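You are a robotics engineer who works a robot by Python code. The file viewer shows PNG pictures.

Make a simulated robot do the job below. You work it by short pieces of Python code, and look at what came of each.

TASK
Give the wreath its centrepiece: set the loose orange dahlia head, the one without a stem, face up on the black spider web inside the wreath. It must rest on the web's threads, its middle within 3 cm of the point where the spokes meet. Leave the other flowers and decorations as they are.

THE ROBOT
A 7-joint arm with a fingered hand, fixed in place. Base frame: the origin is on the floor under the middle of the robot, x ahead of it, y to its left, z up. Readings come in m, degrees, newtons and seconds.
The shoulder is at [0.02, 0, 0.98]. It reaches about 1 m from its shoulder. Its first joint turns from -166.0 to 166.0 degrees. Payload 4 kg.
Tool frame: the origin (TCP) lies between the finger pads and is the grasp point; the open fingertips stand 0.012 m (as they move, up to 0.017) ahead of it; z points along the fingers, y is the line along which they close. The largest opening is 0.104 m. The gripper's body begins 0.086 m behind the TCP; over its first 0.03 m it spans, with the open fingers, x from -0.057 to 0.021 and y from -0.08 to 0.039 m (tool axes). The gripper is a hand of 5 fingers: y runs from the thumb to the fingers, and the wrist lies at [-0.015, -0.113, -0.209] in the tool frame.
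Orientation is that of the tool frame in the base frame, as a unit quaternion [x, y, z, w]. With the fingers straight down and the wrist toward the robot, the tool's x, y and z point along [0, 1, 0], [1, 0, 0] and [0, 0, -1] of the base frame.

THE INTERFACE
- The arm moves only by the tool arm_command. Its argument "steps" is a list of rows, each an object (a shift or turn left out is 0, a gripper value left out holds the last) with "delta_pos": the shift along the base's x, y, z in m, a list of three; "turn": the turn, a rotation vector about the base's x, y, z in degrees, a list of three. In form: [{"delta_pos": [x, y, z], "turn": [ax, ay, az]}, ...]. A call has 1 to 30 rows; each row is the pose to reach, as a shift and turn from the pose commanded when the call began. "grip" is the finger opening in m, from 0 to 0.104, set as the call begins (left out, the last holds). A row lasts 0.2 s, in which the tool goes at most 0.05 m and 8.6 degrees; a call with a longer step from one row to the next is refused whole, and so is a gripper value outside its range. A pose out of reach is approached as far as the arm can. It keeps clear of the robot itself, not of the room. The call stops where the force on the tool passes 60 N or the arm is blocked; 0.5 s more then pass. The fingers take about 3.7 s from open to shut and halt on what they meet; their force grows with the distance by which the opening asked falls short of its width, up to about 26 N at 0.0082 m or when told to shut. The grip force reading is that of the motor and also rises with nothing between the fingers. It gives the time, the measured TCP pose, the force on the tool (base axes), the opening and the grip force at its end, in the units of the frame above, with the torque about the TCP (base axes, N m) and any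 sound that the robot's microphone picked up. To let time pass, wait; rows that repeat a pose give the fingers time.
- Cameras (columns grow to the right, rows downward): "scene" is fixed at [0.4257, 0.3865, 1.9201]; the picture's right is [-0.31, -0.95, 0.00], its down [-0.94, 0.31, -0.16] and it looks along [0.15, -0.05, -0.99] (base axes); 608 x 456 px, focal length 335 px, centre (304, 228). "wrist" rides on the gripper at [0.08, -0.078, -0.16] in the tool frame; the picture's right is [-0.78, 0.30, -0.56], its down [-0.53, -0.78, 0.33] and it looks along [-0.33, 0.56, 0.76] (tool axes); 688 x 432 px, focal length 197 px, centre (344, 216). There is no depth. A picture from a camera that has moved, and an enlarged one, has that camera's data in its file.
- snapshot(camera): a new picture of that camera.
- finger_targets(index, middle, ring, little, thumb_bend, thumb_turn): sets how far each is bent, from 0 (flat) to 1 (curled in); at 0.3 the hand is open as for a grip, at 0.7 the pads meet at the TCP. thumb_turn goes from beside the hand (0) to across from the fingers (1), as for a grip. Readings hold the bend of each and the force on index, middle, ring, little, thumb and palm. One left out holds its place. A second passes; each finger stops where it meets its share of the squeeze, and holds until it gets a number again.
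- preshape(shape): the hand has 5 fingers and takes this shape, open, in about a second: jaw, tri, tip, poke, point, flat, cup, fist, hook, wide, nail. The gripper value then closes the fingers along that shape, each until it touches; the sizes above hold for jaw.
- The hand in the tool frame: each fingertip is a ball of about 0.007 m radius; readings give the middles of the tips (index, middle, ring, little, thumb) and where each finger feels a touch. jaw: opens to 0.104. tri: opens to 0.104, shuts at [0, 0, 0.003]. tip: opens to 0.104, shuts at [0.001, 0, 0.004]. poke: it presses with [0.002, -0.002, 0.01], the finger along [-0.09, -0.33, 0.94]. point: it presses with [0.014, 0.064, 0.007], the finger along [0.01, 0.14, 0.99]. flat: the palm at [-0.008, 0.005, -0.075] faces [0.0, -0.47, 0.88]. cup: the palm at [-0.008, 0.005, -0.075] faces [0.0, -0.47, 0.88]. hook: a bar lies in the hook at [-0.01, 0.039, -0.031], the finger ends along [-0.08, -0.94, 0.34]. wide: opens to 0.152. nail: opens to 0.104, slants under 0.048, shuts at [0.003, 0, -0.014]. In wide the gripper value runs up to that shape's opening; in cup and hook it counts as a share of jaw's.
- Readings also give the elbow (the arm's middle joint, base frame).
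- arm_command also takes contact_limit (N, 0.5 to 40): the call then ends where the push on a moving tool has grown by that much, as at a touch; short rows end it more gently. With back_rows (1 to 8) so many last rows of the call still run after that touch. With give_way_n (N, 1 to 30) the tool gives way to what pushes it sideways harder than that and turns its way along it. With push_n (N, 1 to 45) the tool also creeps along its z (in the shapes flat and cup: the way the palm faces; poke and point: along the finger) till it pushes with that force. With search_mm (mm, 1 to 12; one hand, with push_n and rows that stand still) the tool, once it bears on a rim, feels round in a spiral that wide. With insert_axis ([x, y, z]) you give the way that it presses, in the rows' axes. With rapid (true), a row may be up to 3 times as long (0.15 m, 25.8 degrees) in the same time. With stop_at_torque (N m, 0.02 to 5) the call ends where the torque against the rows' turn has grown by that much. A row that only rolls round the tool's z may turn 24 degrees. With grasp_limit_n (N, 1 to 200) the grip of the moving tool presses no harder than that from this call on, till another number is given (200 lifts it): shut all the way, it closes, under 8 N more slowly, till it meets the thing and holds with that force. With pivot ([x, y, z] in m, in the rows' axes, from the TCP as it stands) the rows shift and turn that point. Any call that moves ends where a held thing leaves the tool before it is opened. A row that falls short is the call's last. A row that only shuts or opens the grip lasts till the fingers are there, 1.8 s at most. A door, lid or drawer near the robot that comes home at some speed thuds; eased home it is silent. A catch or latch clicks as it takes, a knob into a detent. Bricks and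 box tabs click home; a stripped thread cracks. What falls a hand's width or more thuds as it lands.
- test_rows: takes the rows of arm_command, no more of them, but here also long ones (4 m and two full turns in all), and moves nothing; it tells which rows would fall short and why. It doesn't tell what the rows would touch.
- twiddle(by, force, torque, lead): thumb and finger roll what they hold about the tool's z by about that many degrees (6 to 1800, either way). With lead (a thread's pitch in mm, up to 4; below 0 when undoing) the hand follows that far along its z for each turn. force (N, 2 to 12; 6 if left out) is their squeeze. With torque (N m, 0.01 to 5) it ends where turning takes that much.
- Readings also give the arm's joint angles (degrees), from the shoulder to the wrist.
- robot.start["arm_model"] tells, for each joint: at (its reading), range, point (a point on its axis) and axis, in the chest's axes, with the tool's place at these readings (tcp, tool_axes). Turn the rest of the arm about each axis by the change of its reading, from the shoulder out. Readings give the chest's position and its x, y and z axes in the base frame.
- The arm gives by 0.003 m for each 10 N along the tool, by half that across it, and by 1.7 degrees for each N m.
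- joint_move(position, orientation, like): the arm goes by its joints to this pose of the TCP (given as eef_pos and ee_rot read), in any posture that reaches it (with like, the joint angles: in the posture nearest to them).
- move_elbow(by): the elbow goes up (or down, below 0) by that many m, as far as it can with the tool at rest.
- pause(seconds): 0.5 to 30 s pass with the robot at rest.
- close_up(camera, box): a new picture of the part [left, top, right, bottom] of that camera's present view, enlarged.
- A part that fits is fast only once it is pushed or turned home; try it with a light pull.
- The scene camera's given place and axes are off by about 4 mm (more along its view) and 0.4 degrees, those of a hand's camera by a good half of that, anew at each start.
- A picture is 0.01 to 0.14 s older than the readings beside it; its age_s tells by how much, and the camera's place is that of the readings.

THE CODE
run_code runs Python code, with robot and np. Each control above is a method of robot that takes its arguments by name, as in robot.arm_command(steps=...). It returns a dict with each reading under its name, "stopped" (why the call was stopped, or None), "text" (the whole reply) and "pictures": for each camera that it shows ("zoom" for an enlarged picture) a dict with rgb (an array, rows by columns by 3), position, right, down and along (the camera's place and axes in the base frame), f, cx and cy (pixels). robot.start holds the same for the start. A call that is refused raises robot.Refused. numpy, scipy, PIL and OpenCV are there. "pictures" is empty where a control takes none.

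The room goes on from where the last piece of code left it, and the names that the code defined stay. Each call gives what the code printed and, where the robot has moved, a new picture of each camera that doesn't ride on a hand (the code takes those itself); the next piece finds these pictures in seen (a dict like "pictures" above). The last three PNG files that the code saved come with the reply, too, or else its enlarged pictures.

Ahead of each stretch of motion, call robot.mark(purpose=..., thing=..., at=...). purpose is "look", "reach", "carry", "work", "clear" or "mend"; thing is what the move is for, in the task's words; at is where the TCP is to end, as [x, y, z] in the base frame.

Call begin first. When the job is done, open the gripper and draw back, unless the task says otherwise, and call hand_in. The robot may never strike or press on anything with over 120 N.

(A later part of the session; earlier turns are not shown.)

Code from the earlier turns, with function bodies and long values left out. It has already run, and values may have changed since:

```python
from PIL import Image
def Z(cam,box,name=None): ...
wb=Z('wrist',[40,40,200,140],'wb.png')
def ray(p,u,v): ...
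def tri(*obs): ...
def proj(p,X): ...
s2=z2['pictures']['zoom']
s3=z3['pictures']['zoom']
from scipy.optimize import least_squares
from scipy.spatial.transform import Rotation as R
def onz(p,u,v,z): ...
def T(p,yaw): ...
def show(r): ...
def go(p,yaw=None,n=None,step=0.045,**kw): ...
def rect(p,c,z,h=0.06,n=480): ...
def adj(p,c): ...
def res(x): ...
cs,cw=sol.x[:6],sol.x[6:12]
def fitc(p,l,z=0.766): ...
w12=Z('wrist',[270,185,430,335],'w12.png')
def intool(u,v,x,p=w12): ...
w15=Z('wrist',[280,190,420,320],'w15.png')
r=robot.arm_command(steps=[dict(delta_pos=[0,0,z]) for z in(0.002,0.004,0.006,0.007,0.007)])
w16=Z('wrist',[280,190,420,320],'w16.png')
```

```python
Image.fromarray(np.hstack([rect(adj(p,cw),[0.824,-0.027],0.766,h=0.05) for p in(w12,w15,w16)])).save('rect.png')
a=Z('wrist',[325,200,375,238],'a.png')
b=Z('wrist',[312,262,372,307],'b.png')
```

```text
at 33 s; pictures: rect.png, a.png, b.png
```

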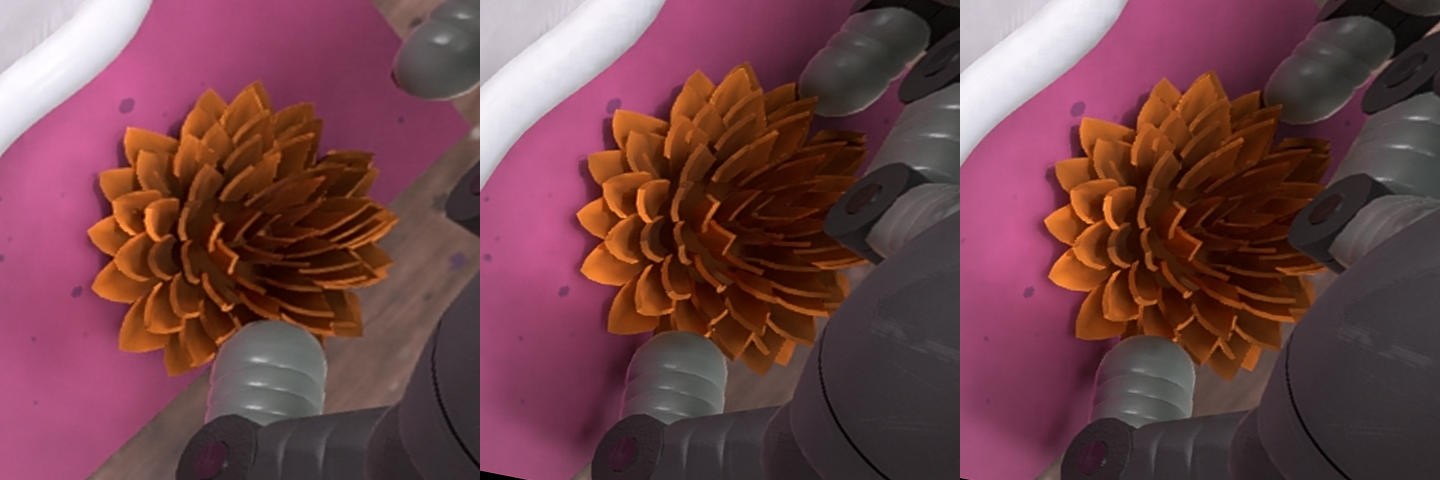

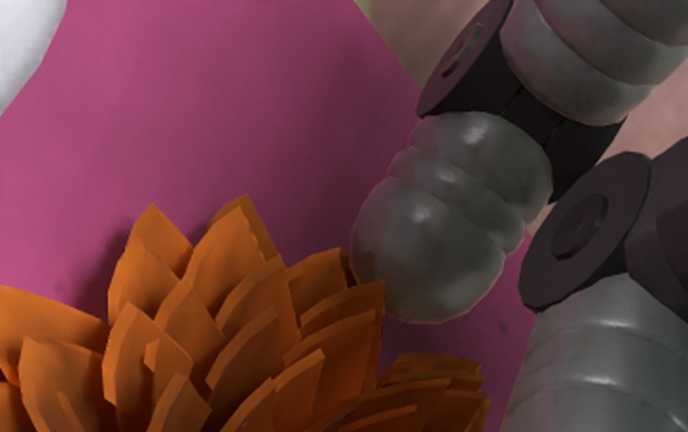

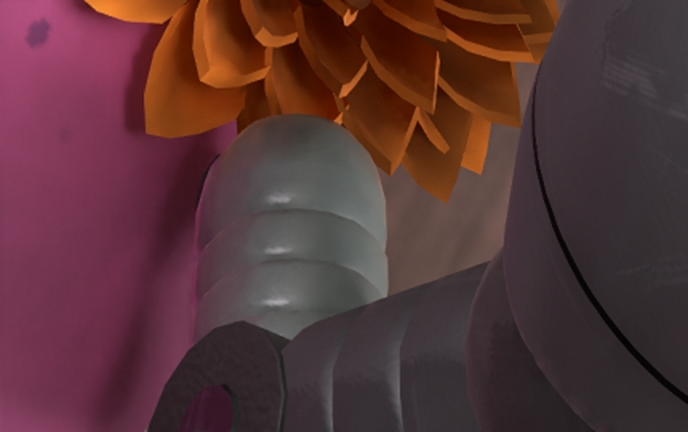

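```python
r=robot.finger_targets(middle=1.0);print(r['text'])
w17=Z('wrist',[280,190,420,320],'w17.png')
```

```text
t: 33.5
eef_pos: [0.8249, -0.0283, 0.7634]
ee_rot: [0.864, 0.503, -0.001, 0.0]
force: [0.2, 0.2, 0.7]
mean force: [-0.15, -0.14, 0.97]
ft_torque: [0.01, -0.03, 0.01]
opening: 0.0503
grasp_force: 1.5
shape: fingers
bend: [0.57, 0.96, 0.99, 0.96, 0.38, 1.0]
finger forces: [1.8, 0.0, 0.0, 0.0, 1.6, 0.1]
fingertips: [[0.0007, 0.0332, -0.0122], [-0.0094, -0.0057, -0.0527], [-0.025, -0.0091, -0.0606], [-0.0369, -0.0083, -0.0617], [0.0011, -0.0336, -0.013]]
touch: [[-0.0013, 0.0277, -0.0075], -, -, -, [-0.0024, -0.0274, -0.0045]]
joint angles: [0.3, 67.6, 4.1, 46.1, -35.7, 38.5, 52.7]
elbow: [0.3713, -0.0037, 1.1254]
chest position: [0.0001, -0.0012, 0.9803]
chest axes: [[1.0, 0.0, 0.0], [0.0, 1.0, 0.0], [0.0, 0.0, 1.0]]
at 34 s; pictures: scene, w17.png
```

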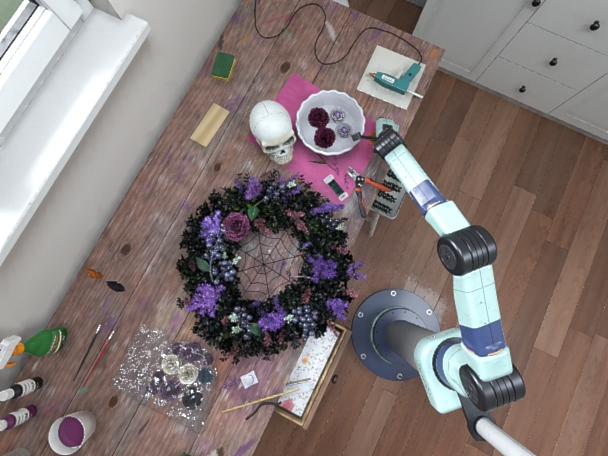

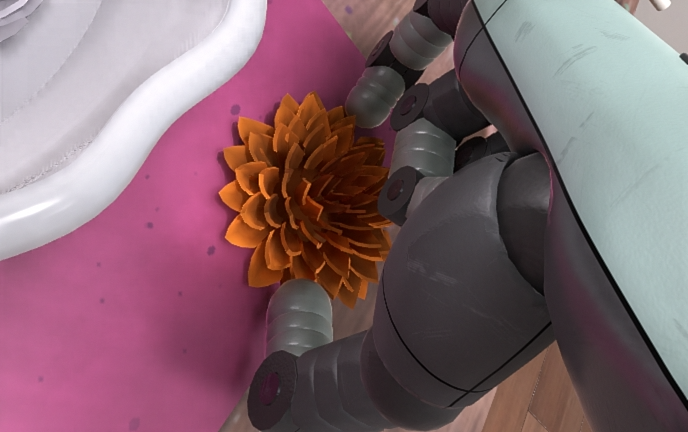

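```python
r=robot.arm_command(steps=[dict(delta_pos=[0,0,0])]*8,push_n=16);print(r['text'])
w18=Z('wrist',[280,190,420,320],'w18.png')
```

```text
t: 35.3
eef_pos: [0.8271, -0.0278, 0.7578]
ee_rot: [0.865, 0.501, 0.002, 0.001]
force: [0.0, -0.4, 16.1]
mean force: [-1.03, -0.45, 11.3]
ft_torque: [0.02, 0.11, 0.02]
opening: 0.0512
grasp_force: 9.1
shape: fingers
bend: [0.57, 0.98, 1.0, 0.96, 0.38, 1.0]
finger forces: [2.5, 8.1, 0.0, 0.0, 8.0, 0.0]
fingertips: [[0.0, 0.0323, -0.0125], [-0.0095, -0.0053, -0.0544], [-0.0251, -0.0096, -0.0629], [-0.0369, -0.0083, -0.0617], [0.0011, -0.0336, -0.013]]
touch: [[0.0016, 0.0279, -0.0097], [-0.0083, 0.0075, -0.0279], -, -, [0.0002, -0.0283, -0.0108]]
joint angles: [0.2, 68.3, 3.9, 45.7, -35.7, 37.9, 53.0]
elbow: [0.3729, -0.0016, 1.1184]
joints allow a turn about the tool's z of: [40.0, -80.0]
chest position: [-0.0003, -0.0012, 0.9803]
chest axes: [[1.0, 0.0, 0.0004], [0.0, 1.0, 0.0], [-0.0004, 0.0, 1.0]]
at 35 s; pictures: scene, w18.png
```

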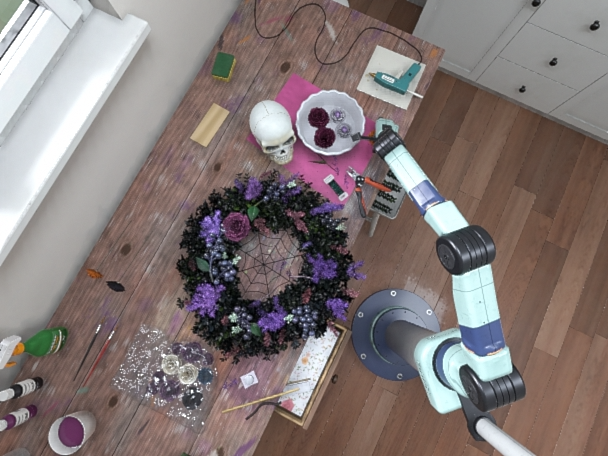

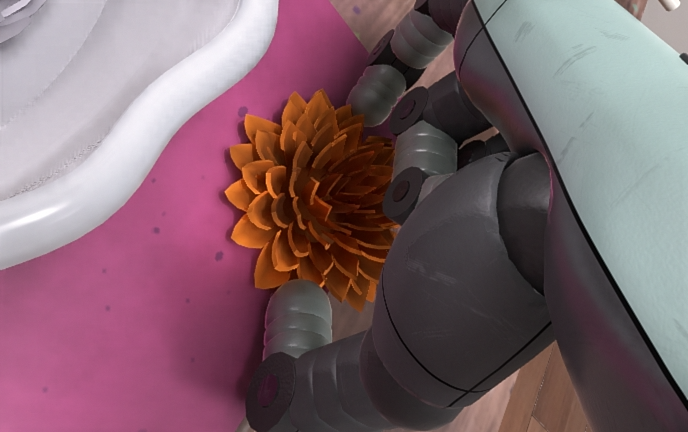

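```python
robot.mark(purpose='carry',thing='loose orange dahlia head',at=[0.521,0.493,0.778])
r=robot.arm_command(steps=[dict(delta_pos=[0,0,z]) for z in(0.003,0.006,0.009,0.012,0.015,0.019,0.024,0.029,0.032)]);print(r['text'])
w19=Z('wrist',[280,190,420,320],'w19.png')
```

```text
t: 37.5
eef_pos: [0.8224, -0.0276, 0.7814]
ee_rot: [0.865, 0.501, 0.0, 0.001]
force: [-0.1, -0.8, -0.2]
ft_torque: [-0.02, 0.0, -0.01]
opening: 0.0513
grasp_force: 1.4
shape: fingers
bend: [0.56, 0.98, 1.0, 0.96, 0.38, 1.0]
finger forces: [1.5, 0.0, 0.0, 0.0, 1.6, 0.0]
fingertips: [[-0.0002, 0.033, -0.0116], [-0.0097, -0.0057, -0.0548], [-0.0251, -0.0096, -0.0629], [-0.0369, -0.0083, -0.0617], [0.0011, -0.0336, -0.013]]
touch: [[0.0002, 0.0288, -0.0082], -, -, -, [0.0009, -0.0268, -0.0086]]
joint angles: [0.4, 65.9, 4.1, 46.9, -35.0, 39.1, 52.0]
elbow: [0.3686, -0.001, 1.1354]
joints allow a turn about the tool's z of: [40.0, -80.0]
chest position: [0.0001, -0.0012, 0.9803]
chest axes: [[1.0, 0.0, 0.0], [0.0, 1.0, 0.0], [0.0, 0.0, 1.0]]
at 38 s; pictures: scene, w19.png
```

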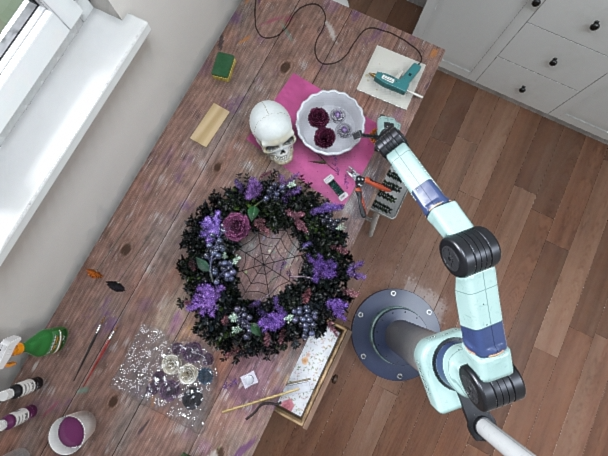

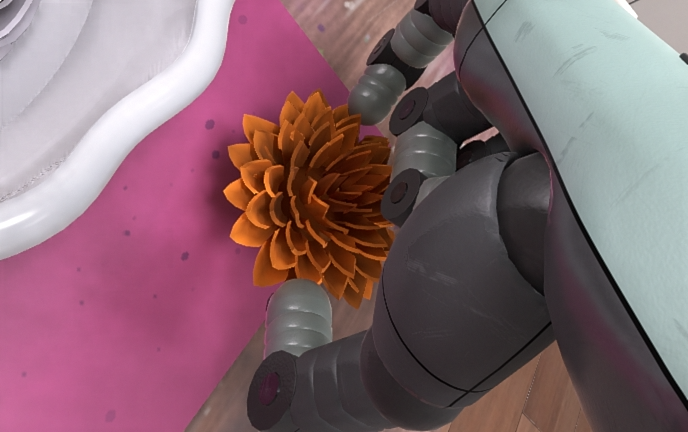

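```python
from scipy.interpolate import BSpline
p0=np.array(r['eef_pos']);p1=np.array([0.520,0.493,0.81])
ctrl=np.array([p0,[p0[0],p0[1],0.86],[p0[0]-0.01,p0[1],0.94],[0.68,0.22,0.95],[0.525,0.485,0.95],[0.52,0.493,0.89],p1])
sp=BSpline(np.r_[[0]*3,np.linspace(0,1,5),[1]*3],ctrl,3)
u=np.linspace(0,1,600);C=sp(u);L=np.r_[0,np.cumsum(np.linalg.norm(np.diff(C,axis=0),axis=1))]
t=np.arange(1,31)/30;s=3*t**2-2*t**3
P=np.stack([np.interp(s*L[-1],L,C[:,i]) for i in range(3)],1)
k=np.clip((s-0.08)/0.8,0,1);yaw=45*(3*k**2-2*k**3)
rows=[dict(delta_pos=(p-p0).tolist(),turn=[0,0,float(y)]) for p,y in zip(P,yaw)]
print(np.c_[P,yaw].round(3)[::2],np.linalg.norm(np.diff(P,axis=0),axis=1).max())
tr=robot.test_rows(steps=rows)['text'];print(tr)
if 'every row is in reach' in tr:
    r=robot.arm_command(steps=rows);print(r['text'])
    w20=Z('wrist',[220,170,420,340],'w20.png')
    w20f=robot.snapshot(camera='wrist')['pictures']['wrist']
    Image.fromarray(w20f['rgb']).resize((1376,864),Image.LANCZOS).save('w20f.png')
```

```text
[[ 8.2200e-01 -2.8000e-02  7.8400e-01  0.0000e+00]
 [ 8.2200e-01 -2.8000e-02  8.0400e-01  0.0000e+00]
 [ 8.2100e-01 -2.7000e-02  8.4100e-01  0.0000e+00]
 [ 8.1200e-01 -1.6000e-02  8.9100e-01  6.7400e-01]
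 [ 7.8600e-01  2.6000e-02  9.2700e-01  3.4590e+00]
 [ 7.5100e-01  8.7000e-02  9.4100e-01  8.6590e+00]
 [ 7.1400e-01  1.5500e-01  9.4600e-01  1.5888e+01]
 [ 6.7500e-01  2.2500e-01  9.4800e-01  2.4186e+01]
 [ 6.3500e-01  2.9500e-01  9.4900e-01  3.2276e+01]
 [ 5.9700e-01  3.6200e-01  9.4700e-01  3.8909e+01]
 [ 5.6100e-01  4.2400e-01  9.4000e-01  4.3212e+01]
 [ 5.3100e-01  4.7400e-01  9.1700e-01  4.4933e+01]
 [ 5.2100e-01  4.9100e-01  8.7000e-01  4.5000e+01]
 [ 5.2000e-01  4.9300e-01  8.3300e-01  4.5000e+01]
 [ 5.2000e-01  4.9300e-01  8.1300e-01  4.5000e+01]] 0.04040800860127968
every row is in reach
fingertips at the last pose, as now bent (base frame): [[0.555, 0.502, 0.821], [0.519, 0.482, 0.863], [0.52, 0.467, 0.871], [0.524, 0.455, 0.871], [0.49, 0.486, 0.822]]
t: 43.9
eef_pos: [0.5229, 0.4929, 0.8113]
ee_rot: [0.607, 0.795, -0.001, 0.001]
force: [0.4, 0.2, 0.4]
ft_torque: [-0.01, 0.0, 0.01]
opening: 0.0513
grasp_force: 1.7
shape: fingers
bend: [0.56, 0.98, 1.0, 0.96, 0.38, 1.0]
finger forces: [1.5, 0.1, 0.1, 0.1, 1.6, 0.0]
fingertips: [[-0.0002, 0.033, -0.0116], [-0.0097, -0.0057, -0.0548], [-0.0251, -0.0096, -0.0629], [-0.0369, -0.0083, -0.0617], [0.0011, -0.0336, -0.013]]
touch: [[0.0005, 0.0287, -0.0092], -, -, -, [0.0003, -0.0273, -0.0091]]
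joint angles: [-42.7, 48.8, 9.5, 75.5, -51.3, 33.5, 70.1]
elbow: [0.228, 0.1935, 1.2292]
joints allow a turn about the tool's z of: [90.0, -130.0]
chest position: [0.0001, -0.0012, 0.9803]
chest axes: [[1.0, 0.0, 0.0], [0.0, 1.0, 0.0], [0.0, 0.0, 1.0]]
at 44 s; pictures: scene, w20.png, w20f.png
```

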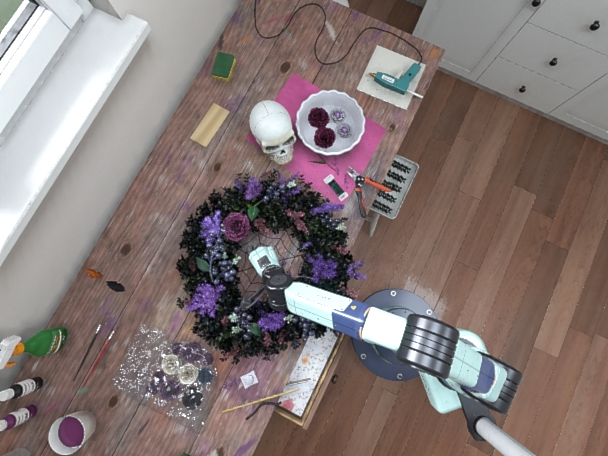

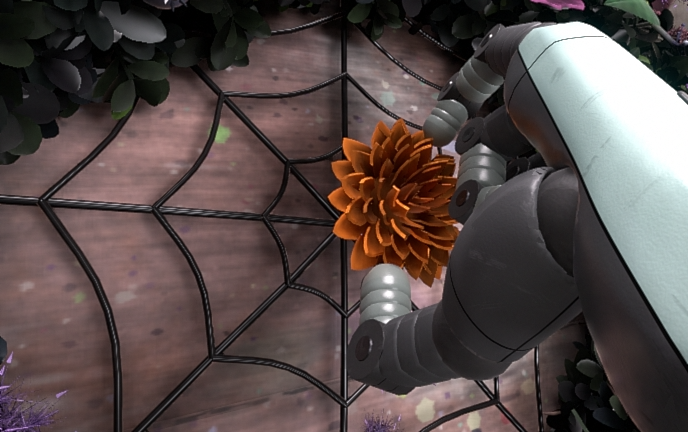

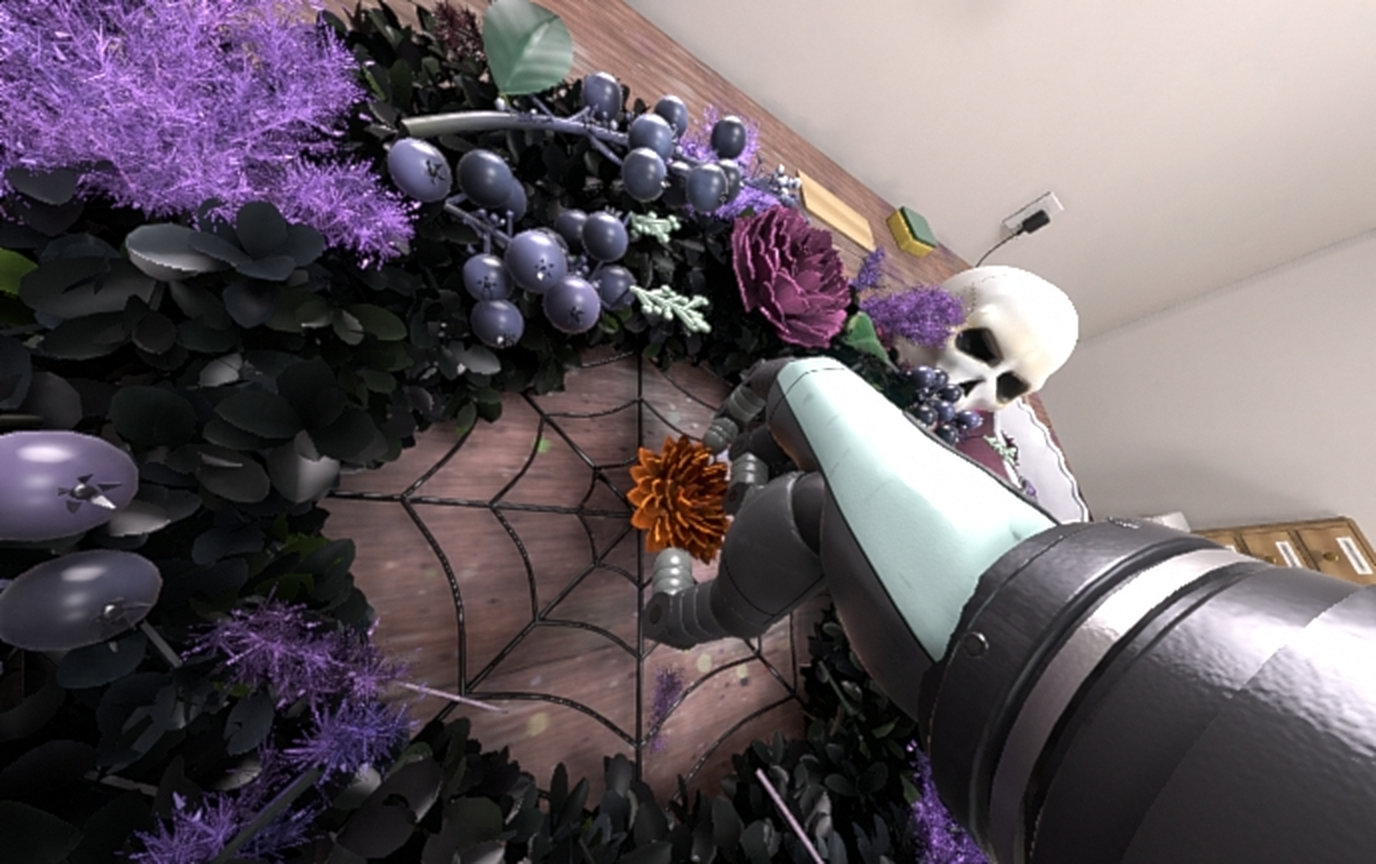

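```python
q=adj(w20,cw);qb=adj(wb,cw);qs=adj(s2,cs)
print('hub',tri((q,344,223),(qb,273,189)),tri((q,344,223),(qb,273,189),(qs,271,224)))
for a_,b_ in[((344,72),(276,35)),((288,163),(149,104)),((265,216),(101,150)),((287,285),(157,224)),((344,315),(275,273)),((344,404),(274,351)),((222,134),(42,79))]:
    print(tri((q,*a_),(qb,*b_)))
Rt=R.from_quat(r['ee_rot']);E=np.array(r['eef_pos'])
l=[(401,118),(381,121),(344,138),(333,163),(328,197),(333,234),(351,270),(430,287),(420,131)]
P=np.array([onz(q,u,v,E[2]+0.0075) for u,v in l])
rr=least_squares(lambda x:np.linalg.norm(P[:,:2]-x[:2],axis=1)-0.0325,E[:2]);print(rr.x,rr.fun.round(4))
```

```text
hub (array([0.5213, 0.4957, 0.7716]), [0.0002, 0.0002]) (array([0.5206, 0.4947, 0.7722]), [0.0011, 0.0005, 0.0014])
(array([0.5797, 0.5432, 0.7699]), [0.0002, 0.0002])
(array([0.5223, 0.5321, 0.7727]), [0.0003, 0.0003])
(array([0.4983, 0.524 , 0.7726]), [0.0002, 0.0002])
(array([0.4854, 0.4987, 0.7721]), [0.0006, 0.0006])
(array([0.4924, 0.4716, 0.7723]), [0.0008, 0.0008])
(array([0.4673, 0.4511, 0.7725]), [0.0007, 0.0007])
(array([0.5156, 0.5601, 0.7604]), [0.0001, 0.0001])
[0.5216627  0.49502478] [ 0.0011 -0.0003  0.0007 -0.0006 -0.001  -0.0003  0.0009 -0.0011 -0.0016]
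at 44 s; pictures: none, as the robot has not moved
```

```python
robot.mark(purpose='carry',thing='loose orange dahlia head',at=[0.522,0.493,0.772])
zs=[0.807,0.802,0.797,0.792,0.787,0.783,0.780,0.778,0.7765,0.7755,0.7745,0.7738,0.7731,0.7724,0.7717,0.771]
r=robot.arm_command(steps=[dict(delta_pos=[0,0,float(z-E[2])]) for z in zs],contact_limit=2);print(r['text'])
w21=Z('wrist',[250,180,420,330],'w21.png')
```

```text
t: 47.8
eef_pos: [0.5228, 0.4933, 0.7717]
ee_rot: [0.607, 0.795, 0.001, 0.0]
force: [0.4, -0.5, 1.0]
ft_torque: [0.0, 0.0, 0.01]
opening: 0.0512
grasp_force: 1.9
shape: fingers
bend: [0.57, 0.98, 1.0, 0.96, 0.38, 1.0]
finger forces: [1.9, 0.0, 0.0, 0.0, 2.0, 0.1]
fingertips: [[0.0003, 0.0329, -0.0125], [-0.0097, -0.0057, -0.0548], [-0.0251, -0.0096, -0.0629], [-0.0369, -0.0083, -0.0617], [0.0011, -0.0336, -0.013]]
touch: [[0.0, 0.0289, -0.0101], -, -, -, [0.001, -0.0266, -0.0097]]
joint angles: [-44.6, 52.2, 6.4, 75.8, -53.3, 29.8, 74.1]
elbow: [0.2332, 0.211, 1.2119]
joints allow a turn about the tool's z of: [90.0, -130.0]
chest position: [0.0001, -0.0012, 0.9803]
chest axes: [[1.0, 0.0, 0.0], [0.0, 1.0, 0.0], [0.0, 0.0, 1.0]]
stopped in row 16: the force on the tool changed by as much as was asked; the commanded pose now lies on the row's line, as far along as the tool got
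at 48 s; pictures: scene, w21.png
```

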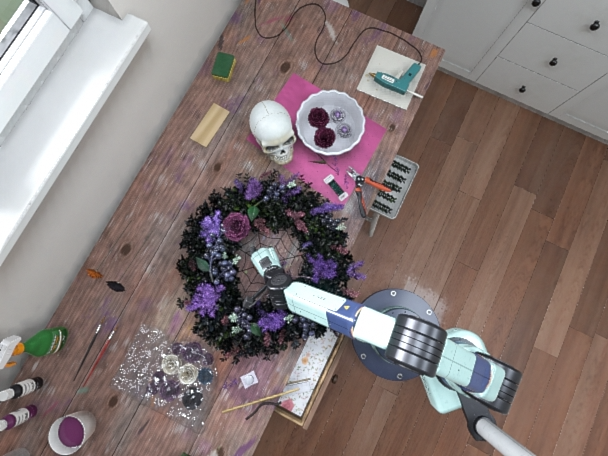

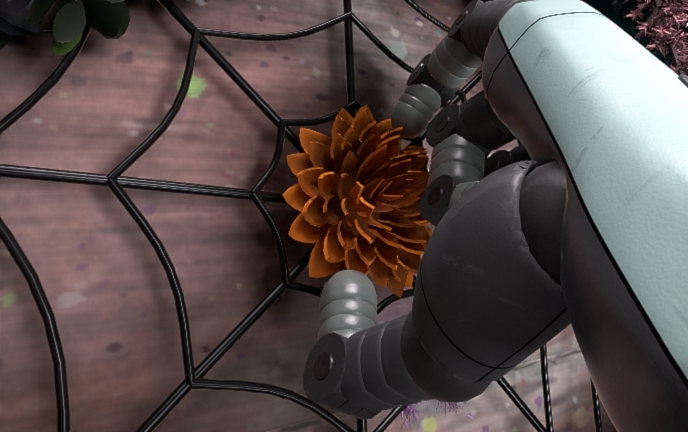

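```python
robot.mark(purpose='clear',thing='loose orange dahlia head',at=[0.523,0.493,0.795])
r=robot.arm_command(steps=[dict(delta_pos=[0,0,z]) for z in(0.0055,0.008)],grip=0.06);print(r['text'])
w22=Z('wrist',[250,180,420,330],'w22.png')
```

```text
t: 48.8
eef_pos: [0.5203, 0.492, 0.7788]
ee_rot: [0.607, 0.795, 0.001, 0.0]
force: [0.2, 0.7, 0.8]
ft_torque: [0.0, 0.0, 0.03]
opening: 0.059
grasp_force: 0.2
shape: nail
bend: [0.5, 0.94, 0.98, 0.96, 0.38, 1.0]
finger forces: [0.1, 0.0, 0.0, 0.0, 0.0, 0.0]
fingertips: [[-0.0003, 0.0379, -0.0053], [-0.0092, -0.0046, -0.0491], [-0.0247, -0.009, -0.0595], [-0.0369, -0.0083, -0.0617], [-0.0001, -0.0372, -0.0061]]
joint angles: [-44.4, 51.3, 6.7, 76.2, -52.9, 30.3, 73.5]
elbow: [0.2326, 0.2109, 1.216]
joints allow a turn about the tool's z of: [90.0, -130.0]
chest position: [0.0001, -0.0012, 0.9803]
chest axes: [[1.0, 0.0, 0.0], [0.0, 1.0, 0.0], [0.0, 0.0, 1.0]]
at 49 s; pictures: scene, w22.png
```

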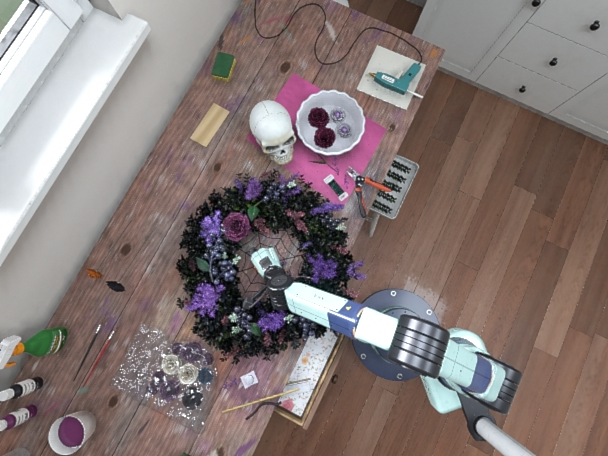

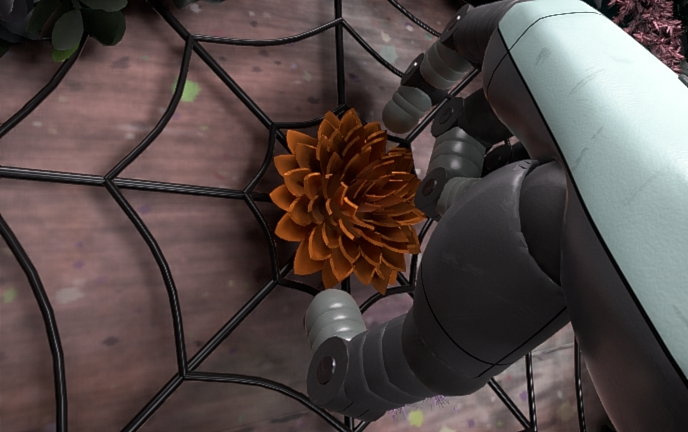

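```python
p0=np.array(r['eef_pos']);p1=np.array([0.43,0.36,0.98])
robot.mark(purpose='clear',thing='loose orange dahlia head',at=p1.tolist())
ctrl=np.array([p0,[p0[0],p0[1],0.88],[p0[0],p0[1],0.96],[0.49,0.45,0.98],p1])
sp=BSpline(np.r_[[0]*3,np.linspace(0,1,3),[1]*3],ctrl,3)
C=sp(u);L=np.r_[0,np.cumsum(np.linalg.norm(np.diff(C,axis=0),axis=1))]
t=np.arange(1,15)/14;s=3*t**2-2*t**3
P=np.stack([np.interp(s*L[-1],L,C[:,i]) for i in range(3)],1)
r=robot.arm_command(steps=[dict(delta_pos=(p-p0).tolist()) for p in P]);print(r['text'])
f2=Z('scene',[210,220,330,310],'f2.png')
f3=Z('scene',[160,60,460,380])
Image.fromarray(np.hstack([s3['rgb'],f3['rgb']])).save('f3.png')
wf=robot.snapshot(camera='wrist')['pictures']['wrist'];uu,vv=proj(wf,[0.521,0.495,0.78]);print(uu,vv)
wz=Z('wrist',[int(max(0,uu-64)),int(max(0,vv-40)),int(uu+64),int(vv+40)],'wz.png')
```

```text
t: 52.1
eef_pos: [0.4315, 0.3602, 0.9808]
ee_rot: [0.607, 0.795, 0.001, 0.0]
force: [0.7, 0.3, -0.4]
ft_torque: [0.0, 0.02, 0.01]
opening: 0.0597
grasp_force: 0.0
shape: nail
bend: [0.51, 0.93, 0.95, 0.96, 0.38, 1.0]
finger forces: [0.0, 0.0, 0.1, 0.1, 0.0, 0.0]
fingertips: [[0.0005, 0.0375, -0.0049], [-0.0089, -0.0046, -0.0461], [-0.0248, -0.0069, -0.0561], [-0.0366, -0.0076, -0.0622], [-0.0001, -0.0372, -0.0061]]
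joint angles: [-32.5, 14.9, 15.8, 100.2, -37.5, 38.5, 55.7]
elbow: [0.101, 0.0512, 1.3484]
joints allow a turn about the tool's z of: [130.0, -170.0]
chest position: [0.0001, -0.0012, 0.9803]
chest axes: [[1.0, 0.0, 0.0], [0.0, 1.0, 0.0], [0.0, 0.0, 1.0]]
259.4129820266138 190.179577038608
at 52 s; pictures: scene, f2.png, f3.png, wz.png
```

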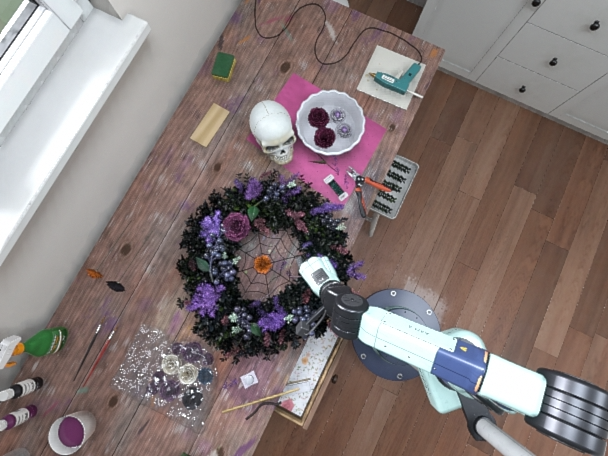

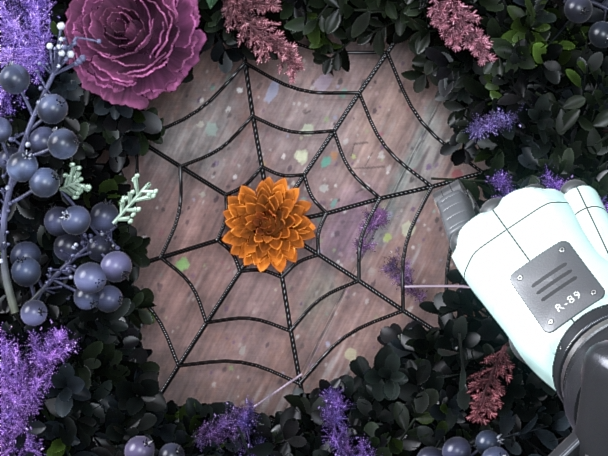

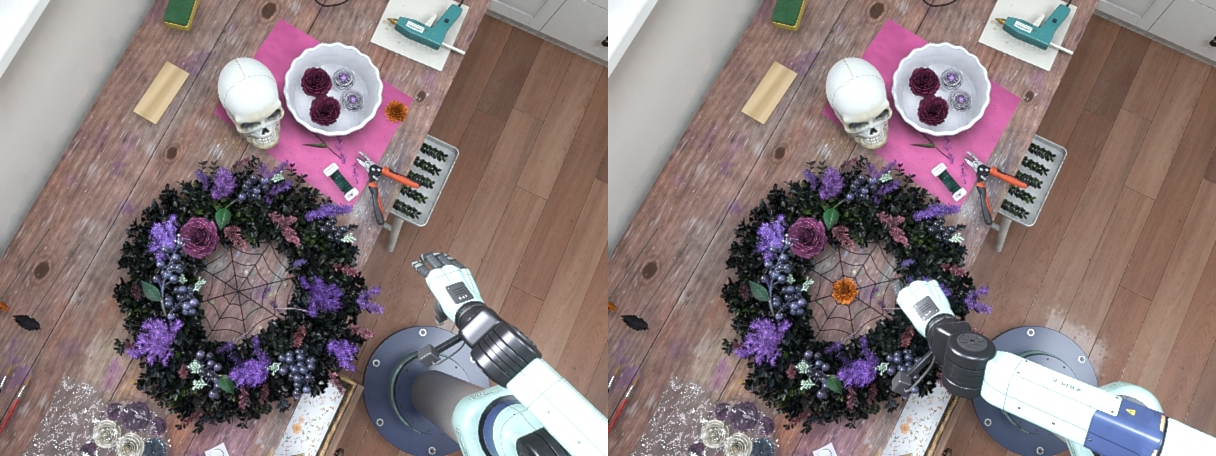

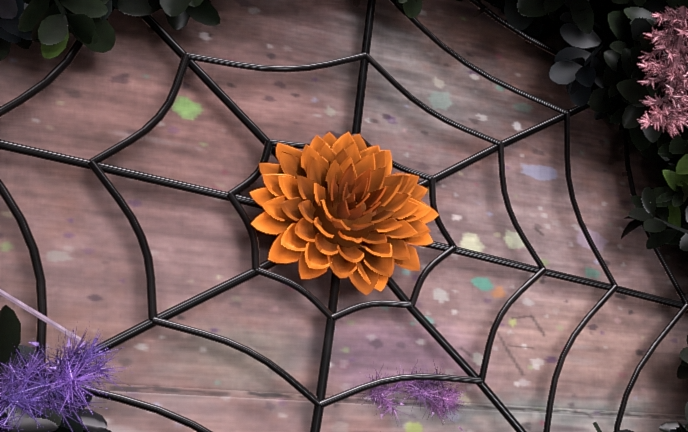

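Request:
hand_in()

```text
Handed in.
```

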